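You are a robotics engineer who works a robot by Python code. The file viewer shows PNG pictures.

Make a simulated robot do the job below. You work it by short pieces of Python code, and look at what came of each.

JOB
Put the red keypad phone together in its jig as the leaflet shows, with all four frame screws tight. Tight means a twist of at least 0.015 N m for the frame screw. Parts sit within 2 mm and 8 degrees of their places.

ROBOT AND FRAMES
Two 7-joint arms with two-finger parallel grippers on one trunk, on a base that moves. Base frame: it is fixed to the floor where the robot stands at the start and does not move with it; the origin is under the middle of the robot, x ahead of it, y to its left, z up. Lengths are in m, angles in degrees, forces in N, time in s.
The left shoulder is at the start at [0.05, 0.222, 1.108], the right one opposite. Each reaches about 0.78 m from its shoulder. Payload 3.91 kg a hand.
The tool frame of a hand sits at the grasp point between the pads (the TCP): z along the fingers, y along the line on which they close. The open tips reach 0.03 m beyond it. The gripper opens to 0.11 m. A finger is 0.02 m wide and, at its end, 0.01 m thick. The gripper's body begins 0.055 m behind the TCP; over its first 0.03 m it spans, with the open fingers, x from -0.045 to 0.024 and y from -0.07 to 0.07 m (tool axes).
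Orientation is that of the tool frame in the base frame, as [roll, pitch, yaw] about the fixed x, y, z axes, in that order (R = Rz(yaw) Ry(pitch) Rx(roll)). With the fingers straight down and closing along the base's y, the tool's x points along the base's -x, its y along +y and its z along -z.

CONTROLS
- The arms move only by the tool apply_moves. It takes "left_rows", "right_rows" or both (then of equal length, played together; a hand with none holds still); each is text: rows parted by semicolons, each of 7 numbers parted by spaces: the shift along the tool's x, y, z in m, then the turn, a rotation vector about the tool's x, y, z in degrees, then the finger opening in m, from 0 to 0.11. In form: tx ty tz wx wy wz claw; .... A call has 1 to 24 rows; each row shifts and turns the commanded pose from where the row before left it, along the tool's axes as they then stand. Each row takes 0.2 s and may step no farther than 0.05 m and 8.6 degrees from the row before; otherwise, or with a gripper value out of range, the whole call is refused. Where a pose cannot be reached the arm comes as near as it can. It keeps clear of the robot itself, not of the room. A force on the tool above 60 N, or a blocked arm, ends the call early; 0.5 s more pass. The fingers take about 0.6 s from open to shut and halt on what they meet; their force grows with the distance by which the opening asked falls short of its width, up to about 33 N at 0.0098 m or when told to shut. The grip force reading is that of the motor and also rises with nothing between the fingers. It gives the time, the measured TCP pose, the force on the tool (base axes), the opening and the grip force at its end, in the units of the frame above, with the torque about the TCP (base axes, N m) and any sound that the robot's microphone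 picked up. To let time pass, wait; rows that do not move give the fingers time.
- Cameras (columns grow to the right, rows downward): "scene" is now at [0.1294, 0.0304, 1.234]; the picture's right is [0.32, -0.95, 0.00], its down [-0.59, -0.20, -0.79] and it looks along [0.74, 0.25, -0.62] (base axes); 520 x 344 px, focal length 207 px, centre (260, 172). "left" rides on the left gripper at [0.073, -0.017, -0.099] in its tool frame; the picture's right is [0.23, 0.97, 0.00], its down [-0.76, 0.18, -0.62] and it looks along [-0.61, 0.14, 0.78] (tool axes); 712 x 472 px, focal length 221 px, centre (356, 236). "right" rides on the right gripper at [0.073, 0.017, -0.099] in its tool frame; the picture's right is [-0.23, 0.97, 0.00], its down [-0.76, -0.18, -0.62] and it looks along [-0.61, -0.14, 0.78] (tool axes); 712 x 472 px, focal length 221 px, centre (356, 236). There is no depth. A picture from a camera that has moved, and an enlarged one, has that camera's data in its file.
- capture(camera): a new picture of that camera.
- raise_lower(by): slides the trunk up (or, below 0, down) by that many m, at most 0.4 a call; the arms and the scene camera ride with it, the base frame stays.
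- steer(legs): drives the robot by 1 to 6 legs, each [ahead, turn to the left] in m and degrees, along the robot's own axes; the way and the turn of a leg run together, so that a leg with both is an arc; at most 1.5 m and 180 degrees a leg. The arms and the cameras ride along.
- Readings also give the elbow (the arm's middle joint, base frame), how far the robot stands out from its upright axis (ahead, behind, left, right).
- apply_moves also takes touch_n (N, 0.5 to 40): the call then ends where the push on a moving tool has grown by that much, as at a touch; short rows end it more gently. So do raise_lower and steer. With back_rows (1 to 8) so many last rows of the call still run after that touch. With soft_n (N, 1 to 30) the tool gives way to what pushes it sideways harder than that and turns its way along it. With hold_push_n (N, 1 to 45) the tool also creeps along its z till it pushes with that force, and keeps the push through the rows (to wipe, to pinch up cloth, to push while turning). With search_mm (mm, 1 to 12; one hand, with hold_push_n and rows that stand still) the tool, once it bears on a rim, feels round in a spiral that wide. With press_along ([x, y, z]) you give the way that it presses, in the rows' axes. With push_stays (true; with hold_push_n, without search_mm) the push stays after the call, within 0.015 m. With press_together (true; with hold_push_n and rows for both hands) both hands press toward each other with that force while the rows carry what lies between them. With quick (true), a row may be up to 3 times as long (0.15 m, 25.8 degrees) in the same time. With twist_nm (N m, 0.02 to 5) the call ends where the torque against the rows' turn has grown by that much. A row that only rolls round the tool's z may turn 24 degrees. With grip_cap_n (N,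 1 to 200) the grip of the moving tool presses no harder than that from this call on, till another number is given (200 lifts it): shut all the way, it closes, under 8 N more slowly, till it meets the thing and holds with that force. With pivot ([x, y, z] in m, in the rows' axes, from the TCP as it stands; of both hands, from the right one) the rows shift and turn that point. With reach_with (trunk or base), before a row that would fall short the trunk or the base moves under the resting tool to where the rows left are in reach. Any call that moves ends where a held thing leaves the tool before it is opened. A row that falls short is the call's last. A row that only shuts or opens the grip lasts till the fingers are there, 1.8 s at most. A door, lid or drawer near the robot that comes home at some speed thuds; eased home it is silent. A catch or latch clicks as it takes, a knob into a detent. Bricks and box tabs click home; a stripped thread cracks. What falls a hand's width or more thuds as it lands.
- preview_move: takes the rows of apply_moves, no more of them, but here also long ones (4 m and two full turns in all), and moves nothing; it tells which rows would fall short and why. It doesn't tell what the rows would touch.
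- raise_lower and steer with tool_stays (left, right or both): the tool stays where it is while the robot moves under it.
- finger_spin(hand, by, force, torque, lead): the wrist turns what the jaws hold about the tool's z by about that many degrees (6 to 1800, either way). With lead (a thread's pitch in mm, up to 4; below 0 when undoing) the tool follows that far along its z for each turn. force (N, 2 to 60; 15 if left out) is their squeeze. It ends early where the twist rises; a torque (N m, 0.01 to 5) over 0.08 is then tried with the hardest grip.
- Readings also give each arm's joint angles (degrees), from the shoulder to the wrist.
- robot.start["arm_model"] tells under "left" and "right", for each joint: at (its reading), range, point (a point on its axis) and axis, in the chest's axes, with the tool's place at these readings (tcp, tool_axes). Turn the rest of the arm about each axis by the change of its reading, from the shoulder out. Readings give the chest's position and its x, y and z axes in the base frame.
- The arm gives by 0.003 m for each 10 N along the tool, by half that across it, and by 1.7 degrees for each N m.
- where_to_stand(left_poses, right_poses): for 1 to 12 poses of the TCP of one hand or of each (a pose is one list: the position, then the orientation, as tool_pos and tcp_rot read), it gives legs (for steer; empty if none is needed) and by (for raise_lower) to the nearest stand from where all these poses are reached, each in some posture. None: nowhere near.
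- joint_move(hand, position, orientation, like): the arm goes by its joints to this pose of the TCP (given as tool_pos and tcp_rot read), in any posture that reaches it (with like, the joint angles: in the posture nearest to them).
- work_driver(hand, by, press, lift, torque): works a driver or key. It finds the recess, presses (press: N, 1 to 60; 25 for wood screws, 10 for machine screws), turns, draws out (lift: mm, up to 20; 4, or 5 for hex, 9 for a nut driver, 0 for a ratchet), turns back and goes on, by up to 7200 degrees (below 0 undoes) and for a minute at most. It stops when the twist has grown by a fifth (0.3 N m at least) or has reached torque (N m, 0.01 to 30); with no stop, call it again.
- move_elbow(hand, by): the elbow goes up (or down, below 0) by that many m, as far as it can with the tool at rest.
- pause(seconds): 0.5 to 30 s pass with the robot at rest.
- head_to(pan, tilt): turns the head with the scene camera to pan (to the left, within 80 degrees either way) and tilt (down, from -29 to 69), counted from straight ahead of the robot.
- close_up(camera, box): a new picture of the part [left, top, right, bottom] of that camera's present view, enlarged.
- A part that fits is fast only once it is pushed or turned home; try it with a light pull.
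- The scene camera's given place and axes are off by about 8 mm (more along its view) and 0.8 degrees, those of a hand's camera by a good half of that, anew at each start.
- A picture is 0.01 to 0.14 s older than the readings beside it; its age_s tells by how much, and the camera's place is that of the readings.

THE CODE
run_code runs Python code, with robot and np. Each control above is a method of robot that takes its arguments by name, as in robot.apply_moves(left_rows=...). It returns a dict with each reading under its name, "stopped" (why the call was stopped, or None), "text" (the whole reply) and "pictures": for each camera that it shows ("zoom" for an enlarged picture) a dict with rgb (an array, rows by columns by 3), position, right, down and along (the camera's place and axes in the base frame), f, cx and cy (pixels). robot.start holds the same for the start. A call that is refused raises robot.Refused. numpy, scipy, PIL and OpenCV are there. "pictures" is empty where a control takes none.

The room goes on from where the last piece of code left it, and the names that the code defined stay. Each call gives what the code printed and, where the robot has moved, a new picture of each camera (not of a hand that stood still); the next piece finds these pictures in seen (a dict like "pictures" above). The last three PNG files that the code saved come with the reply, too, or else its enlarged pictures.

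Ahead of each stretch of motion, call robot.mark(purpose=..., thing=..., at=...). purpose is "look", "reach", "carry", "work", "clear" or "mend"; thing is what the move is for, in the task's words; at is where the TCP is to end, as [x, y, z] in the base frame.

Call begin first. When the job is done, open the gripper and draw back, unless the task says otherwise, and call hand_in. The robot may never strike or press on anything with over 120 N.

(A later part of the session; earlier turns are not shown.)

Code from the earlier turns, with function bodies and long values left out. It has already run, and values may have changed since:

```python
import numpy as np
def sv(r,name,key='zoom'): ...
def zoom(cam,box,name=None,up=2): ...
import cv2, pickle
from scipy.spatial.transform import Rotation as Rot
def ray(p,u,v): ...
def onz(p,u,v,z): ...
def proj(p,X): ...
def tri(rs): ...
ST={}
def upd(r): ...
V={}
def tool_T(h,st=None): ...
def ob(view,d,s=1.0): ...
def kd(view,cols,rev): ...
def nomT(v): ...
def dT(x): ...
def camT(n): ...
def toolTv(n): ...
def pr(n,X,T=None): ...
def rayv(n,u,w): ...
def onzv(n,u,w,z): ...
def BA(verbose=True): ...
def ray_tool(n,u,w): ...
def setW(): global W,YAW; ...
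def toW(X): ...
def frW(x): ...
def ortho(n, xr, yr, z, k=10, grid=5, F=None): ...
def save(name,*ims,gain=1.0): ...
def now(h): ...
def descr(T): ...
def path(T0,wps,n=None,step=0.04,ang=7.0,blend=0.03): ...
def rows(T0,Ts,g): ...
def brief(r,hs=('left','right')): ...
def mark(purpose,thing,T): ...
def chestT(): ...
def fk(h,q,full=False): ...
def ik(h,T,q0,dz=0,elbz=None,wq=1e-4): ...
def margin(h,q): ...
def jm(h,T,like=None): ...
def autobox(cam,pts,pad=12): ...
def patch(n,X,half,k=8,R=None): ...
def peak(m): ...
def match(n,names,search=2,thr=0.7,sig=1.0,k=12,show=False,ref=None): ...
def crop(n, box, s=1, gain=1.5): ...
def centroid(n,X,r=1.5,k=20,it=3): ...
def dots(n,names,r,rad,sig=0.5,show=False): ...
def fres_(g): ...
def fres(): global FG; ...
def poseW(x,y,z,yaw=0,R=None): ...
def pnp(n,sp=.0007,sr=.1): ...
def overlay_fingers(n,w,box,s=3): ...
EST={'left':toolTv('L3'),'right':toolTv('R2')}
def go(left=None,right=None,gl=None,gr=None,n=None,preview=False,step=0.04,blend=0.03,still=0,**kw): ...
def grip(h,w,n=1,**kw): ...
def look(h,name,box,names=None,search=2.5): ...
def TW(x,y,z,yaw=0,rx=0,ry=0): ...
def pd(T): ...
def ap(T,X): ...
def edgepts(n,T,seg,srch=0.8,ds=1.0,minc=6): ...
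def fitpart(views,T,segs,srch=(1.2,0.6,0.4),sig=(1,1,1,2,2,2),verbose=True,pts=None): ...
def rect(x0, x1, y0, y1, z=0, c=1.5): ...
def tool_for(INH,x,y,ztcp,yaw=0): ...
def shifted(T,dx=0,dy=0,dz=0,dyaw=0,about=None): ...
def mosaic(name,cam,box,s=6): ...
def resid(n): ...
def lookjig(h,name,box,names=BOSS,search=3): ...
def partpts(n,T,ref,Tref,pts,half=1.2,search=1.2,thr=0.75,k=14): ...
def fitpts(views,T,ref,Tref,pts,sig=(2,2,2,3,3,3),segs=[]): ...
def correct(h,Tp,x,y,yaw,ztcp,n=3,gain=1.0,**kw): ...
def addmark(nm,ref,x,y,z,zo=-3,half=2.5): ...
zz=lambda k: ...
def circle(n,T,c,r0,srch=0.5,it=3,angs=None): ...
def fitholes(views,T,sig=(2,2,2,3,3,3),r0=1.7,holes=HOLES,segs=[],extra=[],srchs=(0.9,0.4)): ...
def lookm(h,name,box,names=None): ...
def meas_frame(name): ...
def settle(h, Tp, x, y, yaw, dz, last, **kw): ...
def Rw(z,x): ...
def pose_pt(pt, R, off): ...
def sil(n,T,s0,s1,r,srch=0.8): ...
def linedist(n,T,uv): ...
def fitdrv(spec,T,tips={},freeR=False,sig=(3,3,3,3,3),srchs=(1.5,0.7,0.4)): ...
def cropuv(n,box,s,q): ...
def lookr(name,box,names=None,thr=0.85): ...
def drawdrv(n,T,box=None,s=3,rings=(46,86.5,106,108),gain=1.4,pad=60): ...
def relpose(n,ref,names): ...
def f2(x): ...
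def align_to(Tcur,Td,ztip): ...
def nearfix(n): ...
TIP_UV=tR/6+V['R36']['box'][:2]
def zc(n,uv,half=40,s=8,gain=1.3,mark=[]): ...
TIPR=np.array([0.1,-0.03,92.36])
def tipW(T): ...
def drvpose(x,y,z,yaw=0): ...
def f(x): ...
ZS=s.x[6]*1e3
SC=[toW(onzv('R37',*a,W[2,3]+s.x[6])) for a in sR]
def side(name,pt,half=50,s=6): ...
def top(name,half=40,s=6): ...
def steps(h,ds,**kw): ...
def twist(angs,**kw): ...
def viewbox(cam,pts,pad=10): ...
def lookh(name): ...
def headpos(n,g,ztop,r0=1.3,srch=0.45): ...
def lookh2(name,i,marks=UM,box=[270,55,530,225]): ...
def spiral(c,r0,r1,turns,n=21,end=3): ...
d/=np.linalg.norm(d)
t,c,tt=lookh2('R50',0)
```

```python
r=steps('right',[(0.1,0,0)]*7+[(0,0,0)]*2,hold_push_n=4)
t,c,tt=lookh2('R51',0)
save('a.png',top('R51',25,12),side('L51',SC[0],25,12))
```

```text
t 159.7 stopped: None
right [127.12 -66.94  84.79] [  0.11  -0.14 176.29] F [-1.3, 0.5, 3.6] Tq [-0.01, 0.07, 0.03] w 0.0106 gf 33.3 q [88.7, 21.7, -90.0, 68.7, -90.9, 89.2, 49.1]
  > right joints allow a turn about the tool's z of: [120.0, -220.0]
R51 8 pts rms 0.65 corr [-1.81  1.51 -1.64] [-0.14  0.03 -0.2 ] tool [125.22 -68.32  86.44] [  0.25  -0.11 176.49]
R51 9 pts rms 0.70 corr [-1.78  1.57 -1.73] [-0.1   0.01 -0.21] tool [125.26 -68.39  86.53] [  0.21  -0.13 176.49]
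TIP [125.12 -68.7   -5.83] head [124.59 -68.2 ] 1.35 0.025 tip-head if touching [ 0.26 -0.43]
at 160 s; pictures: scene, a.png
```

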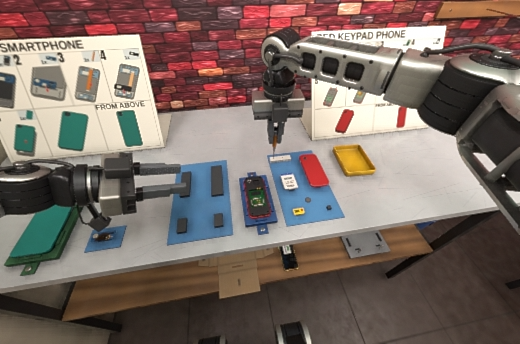

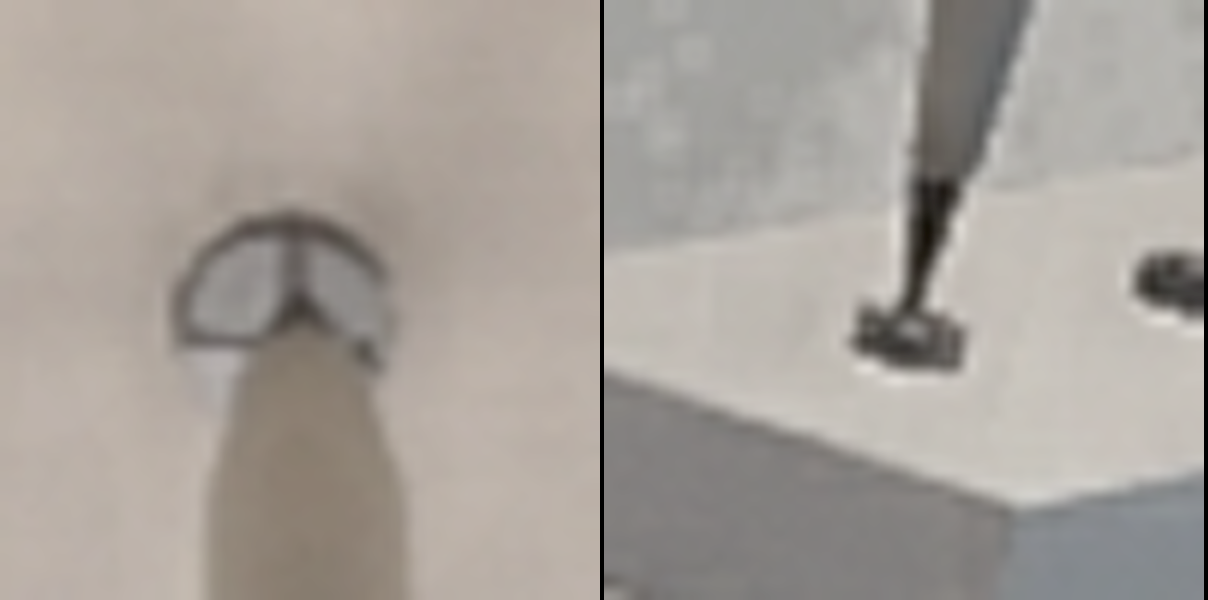

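```python
def rock(lat,amp=(12,-12,-12,12),push=3,end=2,net=0):
    # lat: lateral steps in W (mm) per row; rocking about the driver's axis
    T=EST['right'];Ts=[]
    for i,d in enumerate(lat):
        T=shifted(T,d[0],d[1],0)@dT([0,0,0,0,0,np.radians(amp[i%len(amp)]+net)]);Ts.append(T)
    Ts+=[T]*end
    r=upd(robot.apply_moves(right_rows=rows(EST['right'],Ts,0),hold_push_n=push));brief(r,['right']);EST['right']=T;return r
r=rock([(-0.06,0.035)]*12+[(0,0)]*4)
t,c,tt=lookh2('R52',0)
save('a.png',top('R52',25,12),side('L52',SC[0],25,12))
```

```text
t 163.4 stopped: None
right [126.63 -68.53  84.71] [  0.26   0.13 176.94] F [-0.1, -0.2, 2.9] Tq [-0.01, 0.02, 0.01] w 0.0106 gf 32.9 q [88.2, 21.9, -89.2, 69.4, -91.8, 89.6, 49.2]
  > right joints allow a turn about the tool's z of: [120.0, -220.0]
R52 1 pts rms 0.16 corr [-2.76 -0.16 -0.27] [ 0.01 -0.04 -0.01] tool [123.88 -68.23  84.97] [  0.25   0.08 176.95]
R52 6 pts rms 0.64 corr [-2.64 -0.08 -1.56] [-0.06  0.01  0.08] tool [123.99 -68.31  86.26] [  0.32   0.13 176.86]
TIP [124.28 -68.81  -6.1 ] head [124.46 -68.14] 1.34 0.014 tip-head if touching [-0.37 -0.63]
at 163 s; pictures: scene, a.png
```

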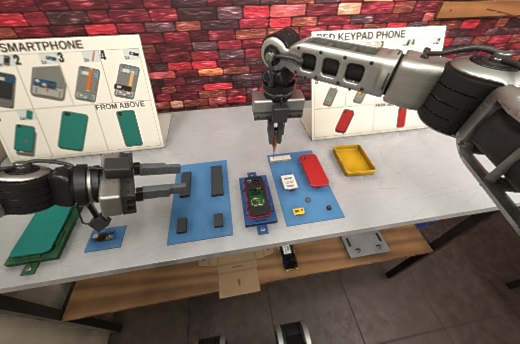

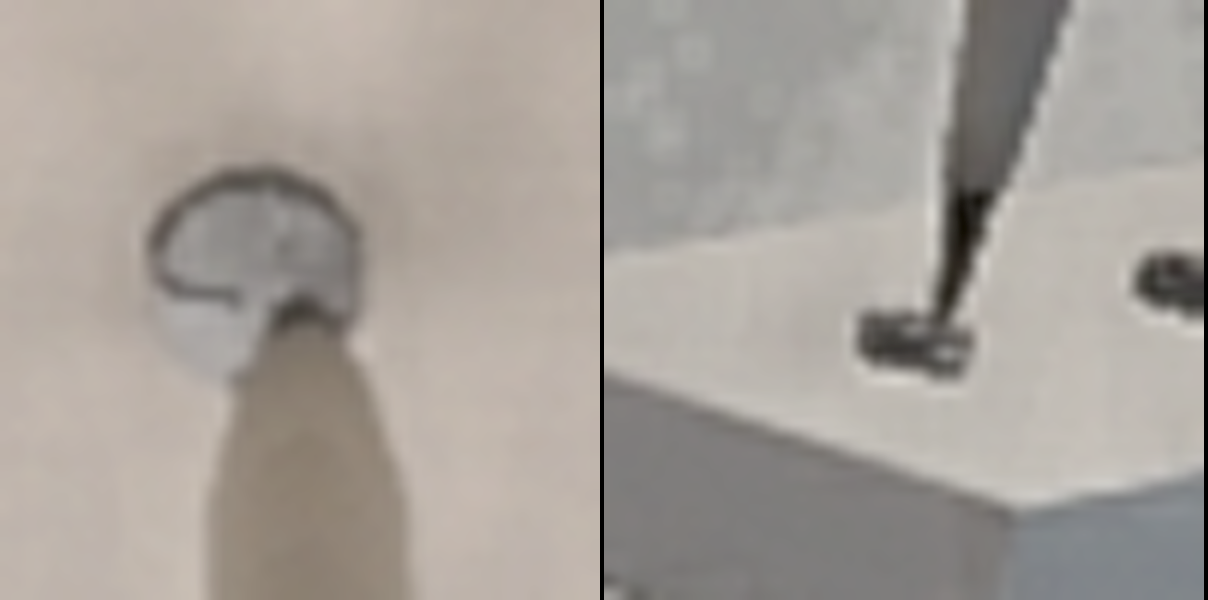

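```python
def jac(h,q=None,off=TIPR):
    q=np.array(ST[h+'_joint angles'],float) if q is None else q;C=np.linalg.inv(W)@chestT();A=C@fk(h,q);J=np.zeros((6,7))
    for i in range(7):
        d=np.zeros(7);d[i]=0.01;B=C@fk(h,q+d)
        J[:3,i]=(ap(B,off)-ap(A,off))*1e3/0.01;J[3:,i]=Rot.from_matrix(B[:3,:3]@A[:3,:3].T).as_rotvec(degrees=True)/0.01
    return J
J=jac('right');print('tip mm per deg\n',np.round(J,2));print('deg per mm (x,y,z)\n',np.round(np.linalg.pinv(J)[:,:3].T,3))
```

```text
tip mm per deg
 [[ 5.13  1.62  2.08 -3.29 -3.55 -3.42  0.  ]
 [-0.13 -8.81  4.46  3.88  3.42 -3.55 -0.  ]
 [ 8.61 -0.06  4.92  0.14 -0.02  0.    0.  ]
 [-0.03 -0.03  0.92  0.03  0.69 -0.72  0.  ]
 [-1.    0.   -0.4  -0.01  0.72  0.69 -0.  ]
 [ 0.   -1.   -0.03  1.   -0.01 -0.   -1.  ]]
deg per mm (x,y,z)
 [[ 0.004 -0.162  0.001 -0.375  0.002 -0.004 -0.213]
 [ 0.001 -0.146 -0.001 -0.071 -0.001  0.001  0.075]
 [ 0.093  0.003  0.04   0.009  0.054  0.101  0.003]]
at 163 s; pictures: none, as the robot has not moved
```

```python
import inspect
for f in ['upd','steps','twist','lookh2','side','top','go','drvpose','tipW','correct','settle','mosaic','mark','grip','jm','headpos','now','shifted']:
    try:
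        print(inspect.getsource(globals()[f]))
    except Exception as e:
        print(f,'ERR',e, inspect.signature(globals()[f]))
print(ST.keys() if hasattr(ST,'keys') else ST)
```

```text
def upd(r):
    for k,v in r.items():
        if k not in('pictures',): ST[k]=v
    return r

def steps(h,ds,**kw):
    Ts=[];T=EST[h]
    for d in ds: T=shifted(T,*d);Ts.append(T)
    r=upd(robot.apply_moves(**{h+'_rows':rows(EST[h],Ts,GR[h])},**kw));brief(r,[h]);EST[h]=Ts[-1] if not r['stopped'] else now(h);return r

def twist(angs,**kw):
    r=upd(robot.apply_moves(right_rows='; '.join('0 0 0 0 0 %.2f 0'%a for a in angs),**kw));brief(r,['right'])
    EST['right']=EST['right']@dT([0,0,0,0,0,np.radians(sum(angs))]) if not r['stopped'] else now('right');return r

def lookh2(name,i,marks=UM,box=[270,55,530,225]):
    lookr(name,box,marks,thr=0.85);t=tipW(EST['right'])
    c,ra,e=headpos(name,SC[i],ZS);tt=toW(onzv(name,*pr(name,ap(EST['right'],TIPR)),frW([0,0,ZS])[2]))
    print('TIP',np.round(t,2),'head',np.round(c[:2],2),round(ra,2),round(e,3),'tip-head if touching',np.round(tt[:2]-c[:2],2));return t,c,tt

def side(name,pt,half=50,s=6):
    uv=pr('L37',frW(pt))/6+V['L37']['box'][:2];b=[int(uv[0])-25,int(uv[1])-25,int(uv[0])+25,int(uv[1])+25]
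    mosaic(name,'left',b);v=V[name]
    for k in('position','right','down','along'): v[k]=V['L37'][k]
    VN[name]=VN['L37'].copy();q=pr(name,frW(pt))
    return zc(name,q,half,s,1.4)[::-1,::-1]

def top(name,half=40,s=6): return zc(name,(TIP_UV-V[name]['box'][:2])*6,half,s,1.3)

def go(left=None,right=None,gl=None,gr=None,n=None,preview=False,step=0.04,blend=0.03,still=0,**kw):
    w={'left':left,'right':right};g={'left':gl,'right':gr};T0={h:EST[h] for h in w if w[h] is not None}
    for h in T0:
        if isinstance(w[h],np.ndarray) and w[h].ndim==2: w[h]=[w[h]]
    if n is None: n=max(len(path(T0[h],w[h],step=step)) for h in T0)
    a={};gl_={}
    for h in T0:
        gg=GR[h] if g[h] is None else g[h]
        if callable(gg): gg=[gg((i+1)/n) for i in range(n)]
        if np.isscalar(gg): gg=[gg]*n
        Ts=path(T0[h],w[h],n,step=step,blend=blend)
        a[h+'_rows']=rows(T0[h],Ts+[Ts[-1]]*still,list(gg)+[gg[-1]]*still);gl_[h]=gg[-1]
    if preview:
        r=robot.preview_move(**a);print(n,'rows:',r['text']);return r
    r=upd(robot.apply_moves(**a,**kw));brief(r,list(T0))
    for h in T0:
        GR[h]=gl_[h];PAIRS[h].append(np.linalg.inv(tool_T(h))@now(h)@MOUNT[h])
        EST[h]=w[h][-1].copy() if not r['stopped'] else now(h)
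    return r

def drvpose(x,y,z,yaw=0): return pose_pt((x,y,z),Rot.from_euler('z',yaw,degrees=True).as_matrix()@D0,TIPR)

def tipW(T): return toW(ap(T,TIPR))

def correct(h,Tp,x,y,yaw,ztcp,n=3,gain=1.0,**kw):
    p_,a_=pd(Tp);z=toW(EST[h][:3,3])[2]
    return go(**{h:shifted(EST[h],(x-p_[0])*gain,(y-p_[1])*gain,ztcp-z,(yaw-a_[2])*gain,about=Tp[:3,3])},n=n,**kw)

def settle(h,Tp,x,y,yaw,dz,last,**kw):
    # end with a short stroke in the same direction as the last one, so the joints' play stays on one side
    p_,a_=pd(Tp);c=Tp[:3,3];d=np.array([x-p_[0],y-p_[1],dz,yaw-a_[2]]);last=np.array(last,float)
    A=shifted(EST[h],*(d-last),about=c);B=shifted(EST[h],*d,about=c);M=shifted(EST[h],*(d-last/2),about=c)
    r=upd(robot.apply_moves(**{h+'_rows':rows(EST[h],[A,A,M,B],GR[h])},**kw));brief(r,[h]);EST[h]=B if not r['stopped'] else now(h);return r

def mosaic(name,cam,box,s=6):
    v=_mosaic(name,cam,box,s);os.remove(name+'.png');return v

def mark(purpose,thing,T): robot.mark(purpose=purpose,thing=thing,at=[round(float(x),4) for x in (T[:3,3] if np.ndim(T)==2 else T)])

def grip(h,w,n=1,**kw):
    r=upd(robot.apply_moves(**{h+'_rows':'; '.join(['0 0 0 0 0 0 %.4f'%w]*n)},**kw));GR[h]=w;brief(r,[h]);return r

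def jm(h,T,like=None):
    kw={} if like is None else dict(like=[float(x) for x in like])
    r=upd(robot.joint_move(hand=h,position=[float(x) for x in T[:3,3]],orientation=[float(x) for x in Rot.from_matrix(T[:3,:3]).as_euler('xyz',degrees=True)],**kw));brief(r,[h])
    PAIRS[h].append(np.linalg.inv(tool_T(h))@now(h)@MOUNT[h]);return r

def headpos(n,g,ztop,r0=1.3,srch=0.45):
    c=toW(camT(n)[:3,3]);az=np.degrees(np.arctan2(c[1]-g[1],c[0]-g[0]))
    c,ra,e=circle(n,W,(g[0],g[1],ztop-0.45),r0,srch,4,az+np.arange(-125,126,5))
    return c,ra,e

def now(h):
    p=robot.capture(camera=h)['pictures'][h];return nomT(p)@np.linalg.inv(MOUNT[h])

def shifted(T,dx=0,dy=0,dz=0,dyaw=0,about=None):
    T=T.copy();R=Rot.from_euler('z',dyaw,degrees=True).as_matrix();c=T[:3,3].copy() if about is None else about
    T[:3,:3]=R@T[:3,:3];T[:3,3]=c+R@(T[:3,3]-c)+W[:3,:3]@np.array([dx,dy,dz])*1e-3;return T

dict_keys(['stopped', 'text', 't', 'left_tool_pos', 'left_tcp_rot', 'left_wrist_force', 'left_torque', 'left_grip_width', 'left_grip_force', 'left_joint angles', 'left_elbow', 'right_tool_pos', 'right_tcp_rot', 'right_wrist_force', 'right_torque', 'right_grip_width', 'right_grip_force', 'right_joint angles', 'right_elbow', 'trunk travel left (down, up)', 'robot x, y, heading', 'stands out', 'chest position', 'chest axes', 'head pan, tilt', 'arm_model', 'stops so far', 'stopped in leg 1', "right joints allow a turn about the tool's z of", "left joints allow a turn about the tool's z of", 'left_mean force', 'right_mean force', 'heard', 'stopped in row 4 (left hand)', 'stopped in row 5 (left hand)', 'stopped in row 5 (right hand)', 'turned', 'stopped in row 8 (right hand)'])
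at 163 s; pictures: none, as the robot has not moved
```

```python
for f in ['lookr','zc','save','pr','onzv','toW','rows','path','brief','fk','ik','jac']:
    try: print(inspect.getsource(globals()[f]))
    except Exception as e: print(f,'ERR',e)
t,c,tt=lookh2('R60',0)
a=top('R60');b=side('L60',(SC[0][0],SC[0][1],ZS))
save('a',a,b)
print(ST['text'])
```

```text
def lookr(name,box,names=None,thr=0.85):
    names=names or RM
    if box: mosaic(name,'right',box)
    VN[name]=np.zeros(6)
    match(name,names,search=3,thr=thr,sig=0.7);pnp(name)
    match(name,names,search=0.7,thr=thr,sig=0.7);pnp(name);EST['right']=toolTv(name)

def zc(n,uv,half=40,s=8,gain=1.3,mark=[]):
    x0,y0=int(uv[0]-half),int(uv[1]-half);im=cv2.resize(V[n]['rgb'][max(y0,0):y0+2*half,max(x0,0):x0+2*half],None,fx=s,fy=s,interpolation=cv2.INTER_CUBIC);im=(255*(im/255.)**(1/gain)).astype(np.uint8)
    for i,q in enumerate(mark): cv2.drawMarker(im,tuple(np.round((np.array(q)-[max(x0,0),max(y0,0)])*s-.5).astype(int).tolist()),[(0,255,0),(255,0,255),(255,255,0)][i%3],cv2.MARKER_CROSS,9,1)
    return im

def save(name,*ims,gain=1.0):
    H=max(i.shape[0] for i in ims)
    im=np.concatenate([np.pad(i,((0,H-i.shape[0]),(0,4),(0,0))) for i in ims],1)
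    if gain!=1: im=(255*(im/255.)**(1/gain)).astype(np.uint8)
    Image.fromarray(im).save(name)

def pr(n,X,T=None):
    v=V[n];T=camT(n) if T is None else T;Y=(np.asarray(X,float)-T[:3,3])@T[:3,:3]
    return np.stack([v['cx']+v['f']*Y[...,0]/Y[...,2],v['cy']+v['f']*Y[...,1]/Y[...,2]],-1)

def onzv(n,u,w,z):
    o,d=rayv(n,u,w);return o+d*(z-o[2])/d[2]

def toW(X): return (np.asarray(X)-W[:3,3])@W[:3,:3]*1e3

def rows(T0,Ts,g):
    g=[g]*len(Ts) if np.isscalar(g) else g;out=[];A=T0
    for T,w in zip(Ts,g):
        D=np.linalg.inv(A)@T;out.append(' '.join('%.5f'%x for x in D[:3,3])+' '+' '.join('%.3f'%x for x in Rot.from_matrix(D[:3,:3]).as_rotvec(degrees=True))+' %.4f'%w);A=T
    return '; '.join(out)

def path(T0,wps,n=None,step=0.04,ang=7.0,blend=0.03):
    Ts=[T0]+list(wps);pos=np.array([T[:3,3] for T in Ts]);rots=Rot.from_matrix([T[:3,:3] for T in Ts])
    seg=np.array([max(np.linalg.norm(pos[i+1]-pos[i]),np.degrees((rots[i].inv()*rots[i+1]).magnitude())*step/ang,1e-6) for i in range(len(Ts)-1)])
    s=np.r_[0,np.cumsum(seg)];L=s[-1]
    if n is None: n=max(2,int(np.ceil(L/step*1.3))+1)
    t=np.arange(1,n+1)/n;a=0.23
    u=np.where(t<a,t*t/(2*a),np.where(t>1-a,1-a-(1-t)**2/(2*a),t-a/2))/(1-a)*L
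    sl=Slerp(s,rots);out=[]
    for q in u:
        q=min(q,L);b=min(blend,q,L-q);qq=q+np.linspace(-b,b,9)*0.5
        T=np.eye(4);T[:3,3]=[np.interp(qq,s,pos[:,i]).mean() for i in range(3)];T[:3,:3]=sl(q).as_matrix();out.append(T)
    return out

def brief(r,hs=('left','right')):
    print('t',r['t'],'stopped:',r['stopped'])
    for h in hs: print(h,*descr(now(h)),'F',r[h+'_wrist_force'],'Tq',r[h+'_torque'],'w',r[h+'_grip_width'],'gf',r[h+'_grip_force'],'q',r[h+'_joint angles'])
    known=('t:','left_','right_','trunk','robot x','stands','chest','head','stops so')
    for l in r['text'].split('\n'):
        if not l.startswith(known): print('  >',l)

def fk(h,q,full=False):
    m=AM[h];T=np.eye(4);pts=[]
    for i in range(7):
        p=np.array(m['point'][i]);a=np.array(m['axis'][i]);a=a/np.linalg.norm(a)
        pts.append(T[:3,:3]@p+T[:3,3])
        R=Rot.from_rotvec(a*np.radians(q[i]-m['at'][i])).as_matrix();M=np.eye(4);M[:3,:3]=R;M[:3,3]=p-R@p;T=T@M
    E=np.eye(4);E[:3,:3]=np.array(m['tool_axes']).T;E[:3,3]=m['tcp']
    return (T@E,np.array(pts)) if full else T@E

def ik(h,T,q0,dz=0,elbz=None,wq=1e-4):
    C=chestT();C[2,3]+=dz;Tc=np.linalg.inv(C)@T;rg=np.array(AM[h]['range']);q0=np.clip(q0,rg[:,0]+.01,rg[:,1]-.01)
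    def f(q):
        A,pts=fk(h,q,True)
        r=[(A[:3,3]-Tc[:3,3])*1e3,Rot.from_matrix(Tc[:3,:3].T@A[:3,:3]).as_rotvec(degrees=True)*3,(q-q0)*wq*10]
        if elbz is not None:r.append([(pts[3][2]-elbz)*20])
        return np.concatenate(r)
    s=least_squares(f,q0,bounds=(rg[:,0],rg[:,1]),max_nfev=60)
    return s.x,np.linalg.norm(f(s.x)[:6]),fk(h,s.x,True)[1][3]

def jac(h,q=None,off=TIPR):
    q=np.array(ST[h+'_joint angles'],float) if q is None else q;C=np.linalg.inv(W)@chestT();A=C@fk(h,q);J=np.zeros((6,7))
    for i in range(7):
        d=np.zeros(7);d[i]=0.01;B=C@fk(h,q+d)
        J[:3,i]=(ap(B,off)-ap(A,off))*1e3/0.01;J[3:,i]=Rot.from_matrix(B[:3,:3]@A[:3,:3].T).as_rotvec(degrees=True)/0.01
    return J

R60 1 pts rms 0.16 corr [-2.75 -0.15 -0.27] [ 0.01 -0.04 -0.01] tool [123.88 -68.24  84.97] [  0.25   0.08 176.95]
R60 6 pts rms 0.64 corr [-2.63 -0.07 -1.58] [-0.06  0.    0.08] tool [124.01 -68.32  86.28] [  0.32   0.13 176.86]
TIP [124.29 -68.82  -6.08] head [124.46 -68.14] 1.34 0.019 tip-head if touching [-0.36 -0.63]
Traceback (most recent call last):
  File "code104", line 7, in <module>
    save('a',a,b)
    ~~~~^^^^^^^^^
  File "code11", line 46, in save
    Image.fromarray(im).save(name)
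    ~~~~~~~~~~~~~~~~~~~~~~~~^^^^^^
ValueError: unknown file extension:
at 163 s; pictures: 1092_zoom.png, 1093_zoom.png, 1095_zoom.png
```

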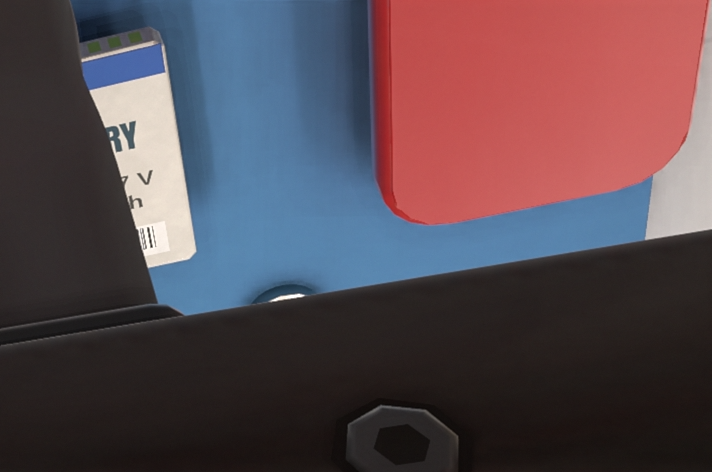

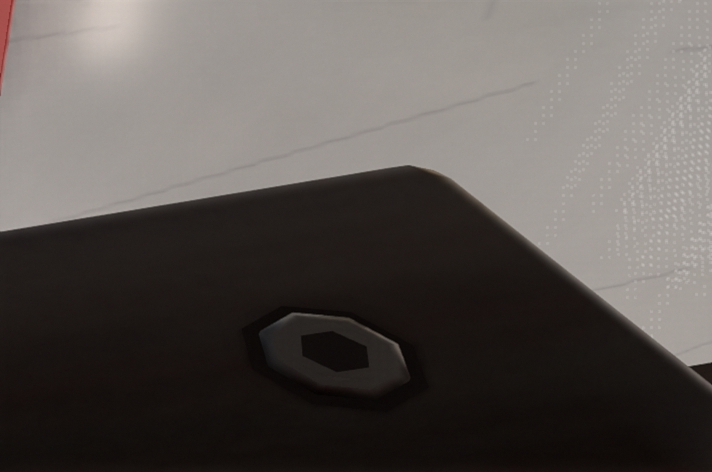

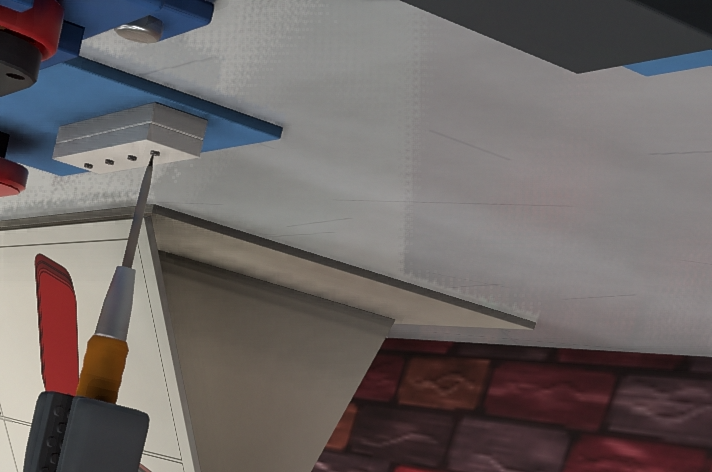

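```python
save('a.png',a,b)
save('b.png',robot.capture(camera='right')['pictures']['right']['rgb'],robot.capture(camera='left')['pictures']['left']['rgb'])
save('c.png',robot.capture(camera='scene')['pictures']['scene']['rgb'])
print(ST['text'])
```

```text
t: 163.4
left_tool_pos: [0.6306, 0.2901, 0.9168]
left_tcp_rot: [-179.9, 70.0, 124.6]
left_wrist_force: [0.1, 1.0, -0.1]
left_mean force: [-0.15, 0.32, 0.37]
left_torque: [0.03, -0.01, -0.05]
left_grip_width: 0.0453
left_grip_force: 0.2
left_joint angles: [94.7, 66.6, -121.4, 116.2, -1.4, 20.7, 72.1]
left_elbow: [0.3009, 0.5636, 1.1078]
right_tool_pos: [0.8283, 0.0976, 0.9051]
right_tcp_rot: [180.0, -0.1, 16.0]
right_wrist_force: [-0.1, -0.2, 2.9]
right_mean force: [-0.16, 0.13, 2.6]
right_torque: [-0.01, 0.02, 0.01]
right_grip_width: 0.0106
right_grip_force: 32.9
right_joint angles: [88.2, 21.9, -89.2, 69.4, -91.8, 89.6, 49.2]
right_elbow: [0.6886, -0.1547, 1.0996]
right joints allow a turn about the tool's z of: [120.0, -220.0]
trunk travel left (down, up): [-0.349, 0.134]
robot x, y, heading: [0.2755, 0.0435, 17.7]
stands out: [0.643, 0.293, 0.558, 0.378]
chest position: [0.2759, 0.0421, 1.1072]
chest axes: [[0.9523, 0.3051, 0.0003], [-0.3051, 0.9523, 0.0], [-0.0003, 0.0, 1.0]]
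head pan, tilt: [-8.0, 48.0]
stops so far: 1
at 163 s; pictures: a.png, b.png, c.png
```

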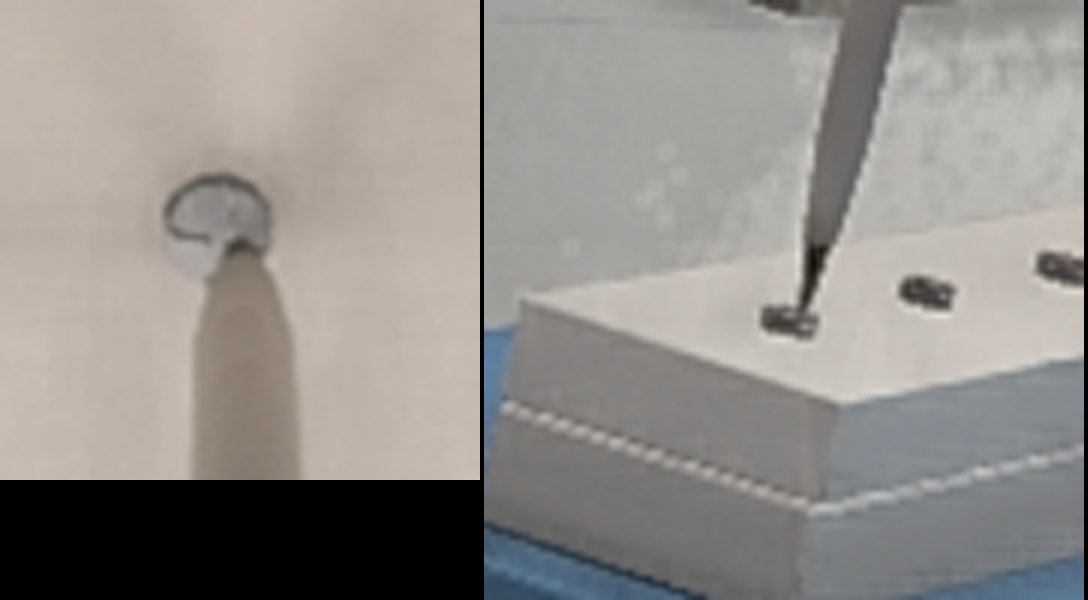

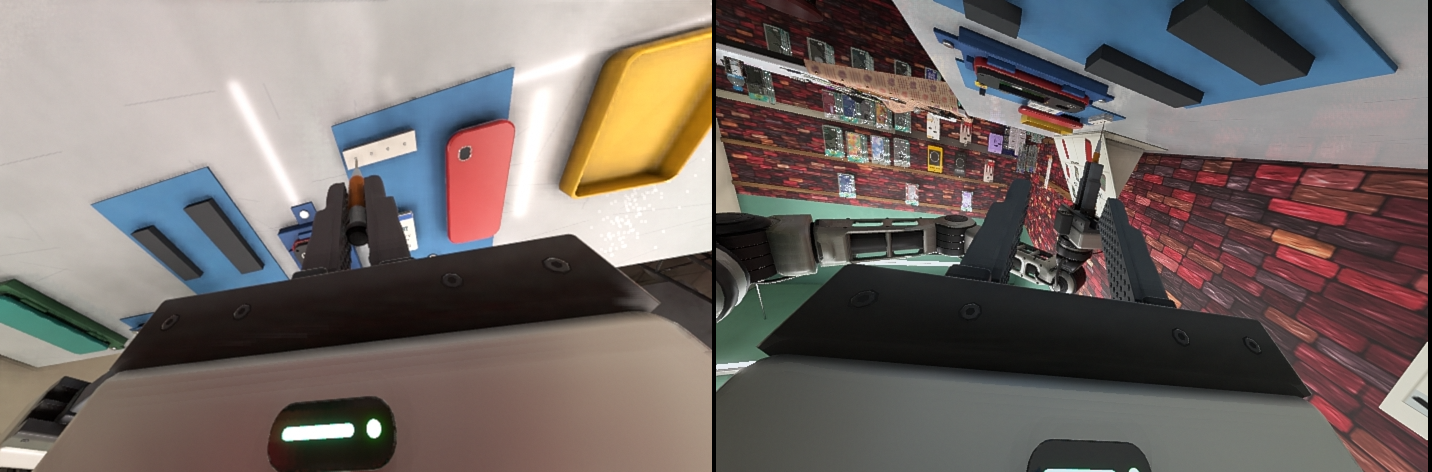

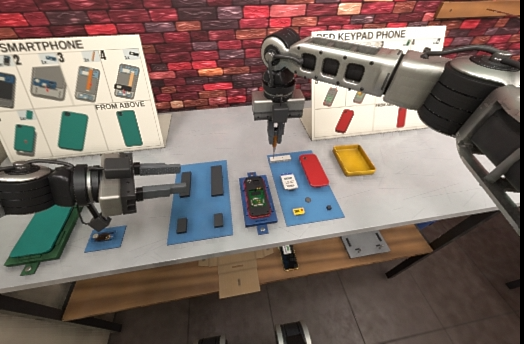

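```python
print(ST['turned'], ST['heard'])
print(list(V.keys()))
import glob
print(sorted(glob.glob('*.png'))[:60])
save('a.png',robot.start['pictures']['scene']['rgb'])
p=robot.close_up(camera='scene',box=[70,205,150,260])['pictures']['zoom']['rgb']
p2=robot.close_up(camera='scene',box=[250,230,330,285])['pictures']['zoom']['rgb']
save('b.png',p,p2)
p3=robot.close_up(camera='scene',box=[235,90,315,170])['pictures']['zoom']['rgb']
save('c.png',p3)
```

```text
17.0 snap
['R1', 'L1', 'S1', 'Lf1', 'Lf1b', 'L2', 'R2', 'L3', 'L4', 'L5', 'R5', 'L6', 'L7', 'L8', 'L9', 'R9', 'L10', 'L11', 'L12', 'R12', 'L13', 'L14', 'L15', 'L16', 'L17', 'L18', 'L19', 'R19', 'L20', 'L21', 'L21b', 'L21w', 'R21', 'L22', 'L23', 'L24', 'L25', 'L26', 'R26', 'L27', 'L28', 'R28', 'L29', 'L30', 'L31', 'L32', 'S32', 'R33', 'S33', 'R34', 'S34', 'L34', 'R35', 'L36', 'R36', 'R37', 'L37', 'R38', 'L38', 'R39', 'L39', 'R40', 'L40', 'R41', 'L41', 'R42', 'L42', 'R43', 'L43', 'R44', 'L44', 'R45', 'L45', 'R46', 'L46', 'R47', 'L47', 'R48', 'L48', 'R49', 'L49', 'R50', 'L50', 'R51', 'L51', 'R52', 'L52', 'R60', 'L60']
['L1.png', 'L2.png', 'L3.png', 'L4.png', 'L5.png', 'L6.png', 'Lf1.png', 'Lf1b.png', 'R1.png', 'R2.png', 'R5.png', 'S1.png', 'a.png', 'b.png', 'c.png']
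at 163 s; pictures: a.png, b.png, c.png
```

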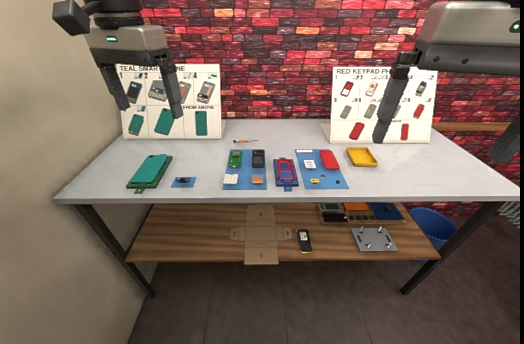

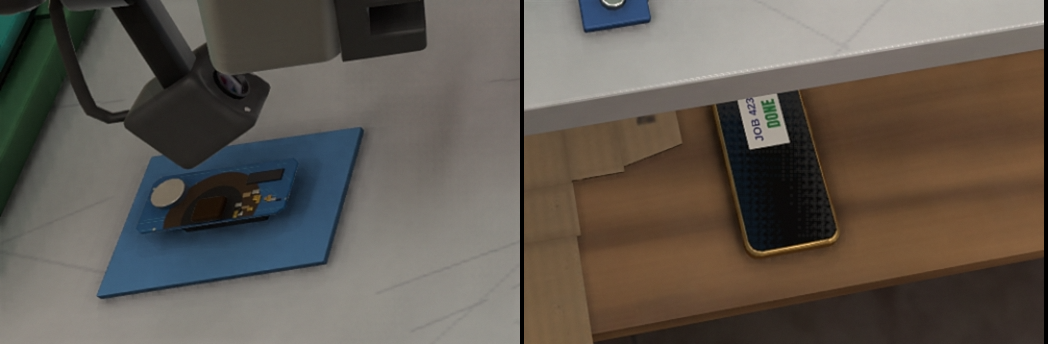

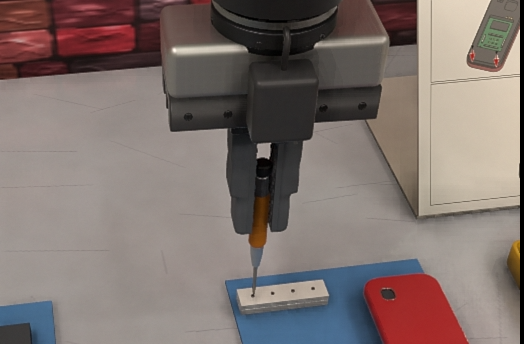

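```python
mark('reach','frame screw',drvpose(SC[0][0],SC[0][1],ZS,177))
steps('right',[(0,0,1.5),(-0.7,-0.5,1.5),(0,0,0),(0.4,0.4,-0.6),(0.4,0.4,-0.6)])
t,c,tt=lookh2('R61',0)
a=top('R61');b=side('L61',(SC[0][0],SC[0][1],ZS))
save('a.png',a,b)
```

```text
t 164.7 stopped: None
right [126.71 -68.58  84.68] [  0.23   0.08 176.82] F [-0.1, 0.2, -0.1] Tq [0.01, 0.04, 0.01] w 0.0106 gf 33.2 q [88.2, 21.9, -89.2, 69.4, -91.7, 89.6, 49.3]
  > right joints allow a turn about the tool's z of: [120.0, -220.0]
R61 1 pts rms 0.16 corr [-2.81 -0.12 -0.26] [ 0.01 -0.04 -0.01] tool [123.91 -68.31  84.94] [  0.23   0.03 176.83]
R61 6 pts rms 0.65 corr [-2.66 -0.04 -1.73] [-0.06  0.01  0.09] tool [124.06 -68.39  86.41] [  0.29   0.08 176.73]
TIP [124.26 -68.84  -5.95] head [124.49 -68.19] 1.32 0.017 tip-head if touching [-0.46 -0.59]
at 165 s; pictures: scene, a.png
```

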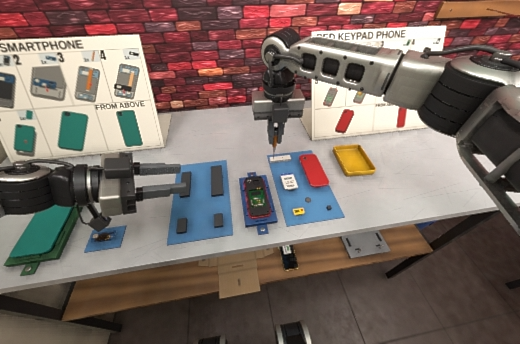

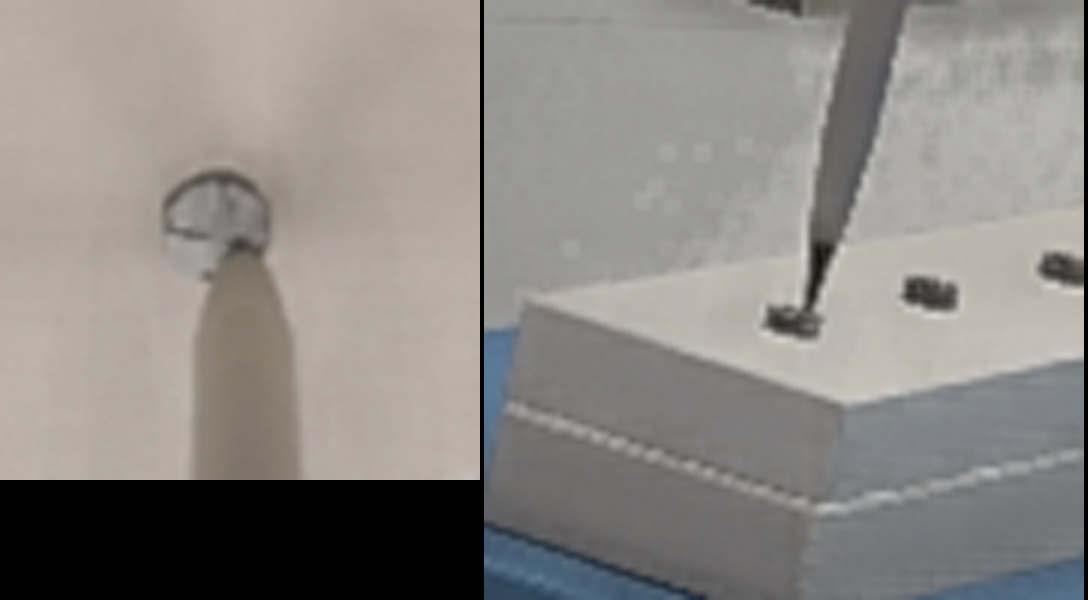

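```python
steps('right',[(0.18,0.25,0),(0.18,0.25,0)])
t,c,tt=lookh2('R62',0)
a=top('R62');b=side('L62',(SC[0][0],SC[0][1],ZS))
save('a.png',a,b)
```

```text
t 165.3 stopped: None
right [127.23 -67.39  85.53] [  0.28  -0.05 176.64] F [0.5, 0.4, 0.8] Tq [-0.05, 0.01, 0.01] w 0.0106 gf 32.7 q [88.2, 21.6, -89.2, 68.8, -91.7, 89.7, 49.1]
  > right joints allow a turn about the tool's z of: [120.0, -220.0]
R62 9 pts rms 0.67 corr [-1.65  0.48 -1.01] [-0.07  0.01 -0.03] tool [125.55 -67.76  86.54] [  0.34  -0.04 176.67]
R62 9 pts rms 0.65 corr [-1.65  0.49 -1.  ] [-0.06  0.01 -0.03] tool [125.55 -67.78  86.53] [  0.34  -0.05 176.67]
TIP [125.55 -68.3   -5.83] head [124.45 -68.13] 1.33 0.033 tip-head if touching [ 0.82 -0.09]
at 165 s; pictures: scene, a.png
```

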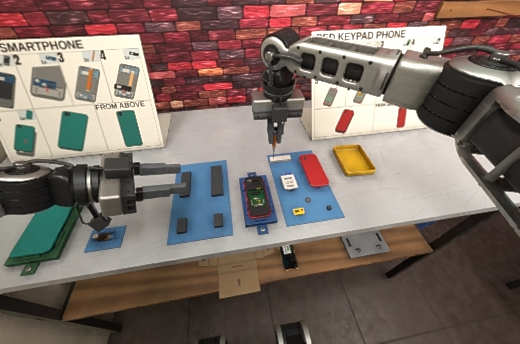

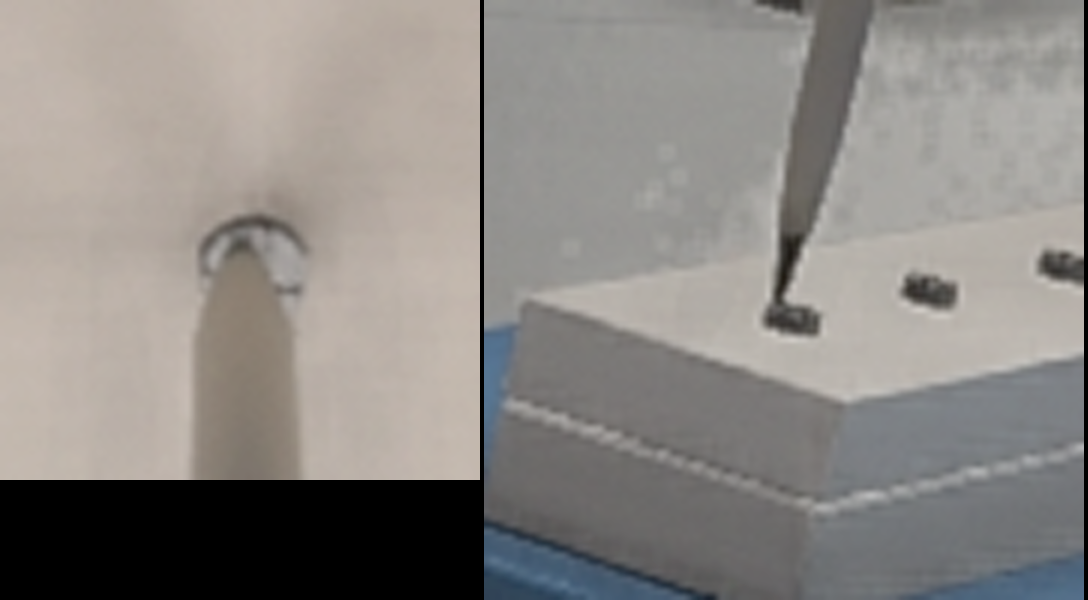

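```python
import io,contextlib
LOG=[];CNT=[100]
def quiet(f,*a,**k):
    with contextlib.redirect_stdout(io.StringIO()): return f(*a,**k)
def meas(i=0):
    CNT[0]+=1;n='M%d'%CNT[0];t,c,tt=quiet(lookh2,n,i)
    p_,a_=pd(EST['right']);return n,t,c,tt,a_
def probe(ds,i=0,**kw):
    r=quiet(steps,'right',ds,**kw);n,t,c,tt,a_=meas(i)
    LOG.append((ds,t,a_,r['right_joint angles']))
    print('t',r['t'],r['stopped'],np.round(np.sum(ds,0),2),'tip',np.round(t,2),'off',np.round(tt[:2]-c[:2],2),'ang',np.round(a_,2),'F',r['right_wrist_force'],'q',r['right_joint angles'])
    return n,t,tt[:2]-c[:2]
for k in range(6):
    n,t,o=probe([(-0.12,0,0)])
    if o[0]<0.15: break
save('a.png',top(n),side('L63',(SC[0][0],SC[0][1],ZS)))
```

```text
t 165.6 None [-0.12  0.    0.  ] tip [125.54 -68.08  -5.84] off [0.81 0.08] ang [179.66  -0.    -3.28] F [0.9, -0.7, 0.1] q [88.2, 21.6, -89.2, 68.9, -91.7, 89.6, 49.1]
t 166.0 None [-0.12  0.    0.  ] tip [124.49 -67.69  -5.71] off [-0.31  0.55] ang [179.75  -0.08  -3.23] F [-0.1, -0.3, 0.6] q [88.2, 21.7, -89.2, 69.3, -91.8, 89.6, 49.4]
at 166 s; pictures: scene, a.png
```

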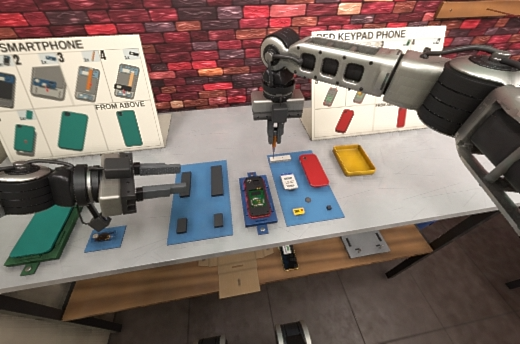

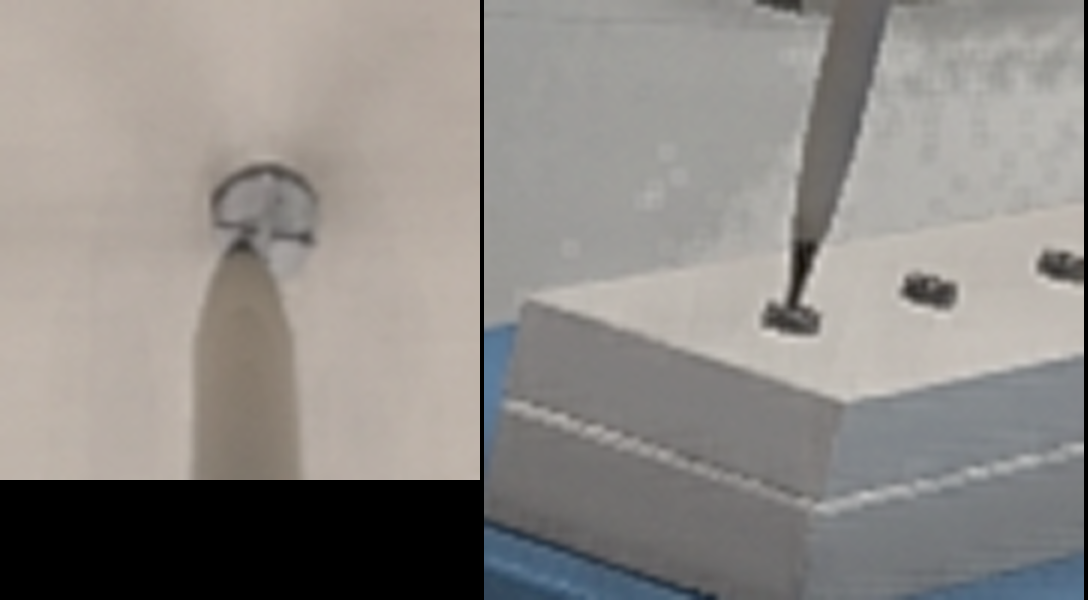

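```python
def wait(s=0.5,i=0):
    r=upd(robot.pause(seconds=s));n,t,c,tt,a_=meas(i)
    LOG.append(('pause',t,a_,r['right_joint angles']))
    print('t',r['t'],'pause','tip',np.round(t,2),'off',np.round(tt[:2]-c[:2],2),'ang',np.round(a_,2),'F',r.get('right_mean force'),'q',r['right_joint angles'],r['right_tool_pos'])
    return n,t,tt[:2]-c[:2]
for k in range(3): n,t,o=wait()
save('a.png',top(n))
```

```text
t 166.5 pause tip [124.54 -67.88  -5.77] off [-0.21  0.35] ang [179.76  -0.05  -3.29] F [0.41, 0.42, -0.25] q [88.2, 21.7, -89.2, 69.2, -91.7, 89.6, 49.3] [0.8289, 0.0979, 0.9045]
t 167.0 pause tip [124.55 -67.92  -5.8 ] off [-0.2   0.34] ang [179.74  -0.06  -3.29] F [-0.07, -0.07, -0.06] q [88.2, 21.7, -89.2, 69.2, -91.7, 89.6, 49.3] [0.8289, 0.0978, 0.9045]
t 167.5 pause tip [124.56 -67.92  -5.76] off [-0.21  0.33] ang [179.76  -0.05  -3.29] F [0.25, 0.04, 0.35] q [88.2, 21.7, -89.2, 69.2, -91.7, 89.6, 49.3] [0.8289, 0.0978, 0.9045]
at 168 s; pictures: scene, a.png
```

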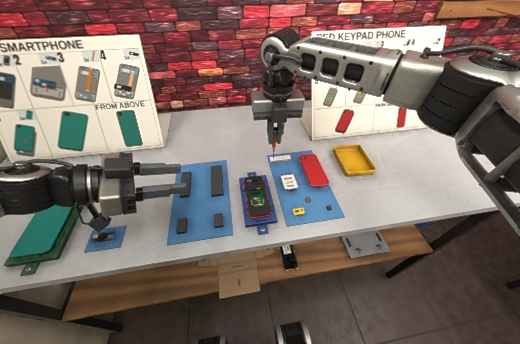

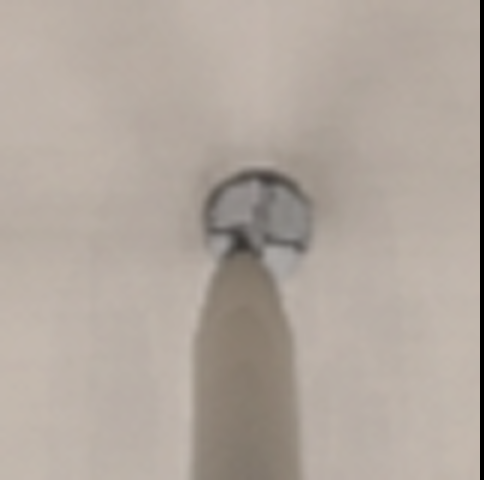

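```python
def avgshot(cam,box,N=8):
    ims=[robot.close_up(camera=cam,box=box)['pictures']['zoom'] for _ in range(N)]
    return np.mean([p['rgb'].astype(float) for p in ims],0),ims[0]
print(TIP_UV)
bx=[int(TIP_UV[0])-12,int(TIP_UV[1])-8,int(TIP_UV[0])+12,int(TIP_UV[1])+8]
im,p=avgshot('right',bx);print(im.shape,p['f'],p['cx'],p['cy'])
s=im.shape[1]/24
im2=im.copy().astype(np.uint8);q=(TIP_UV-bx[:2])*s
cv2.drawMarker(im2,(int(q[0]),int(q[1])),(0,255,0),cv2.MARKER_CROSS,9,1)
save('a.png',im.astype(np.uint8),im2)
ims=[]
for nm in ['R37','R38','R39','R40','R45','R50','R51','R52']:
    try:
        uv=(TIP_UV-V[nm]['box'][:2])*6;ims.append(zc(nm,uv,20,8,1.0,mark=[uv]))
    except Exception as e: print(nm,e)
save('b.png',*ims[:4]);save('c.png',*ims[4:])
```

```text
[356.6667 158.8462]
(472, 712, 3) 3542.6 356.0 1484.0
at 168 s; pictures: a.png, b.png, c.png
```

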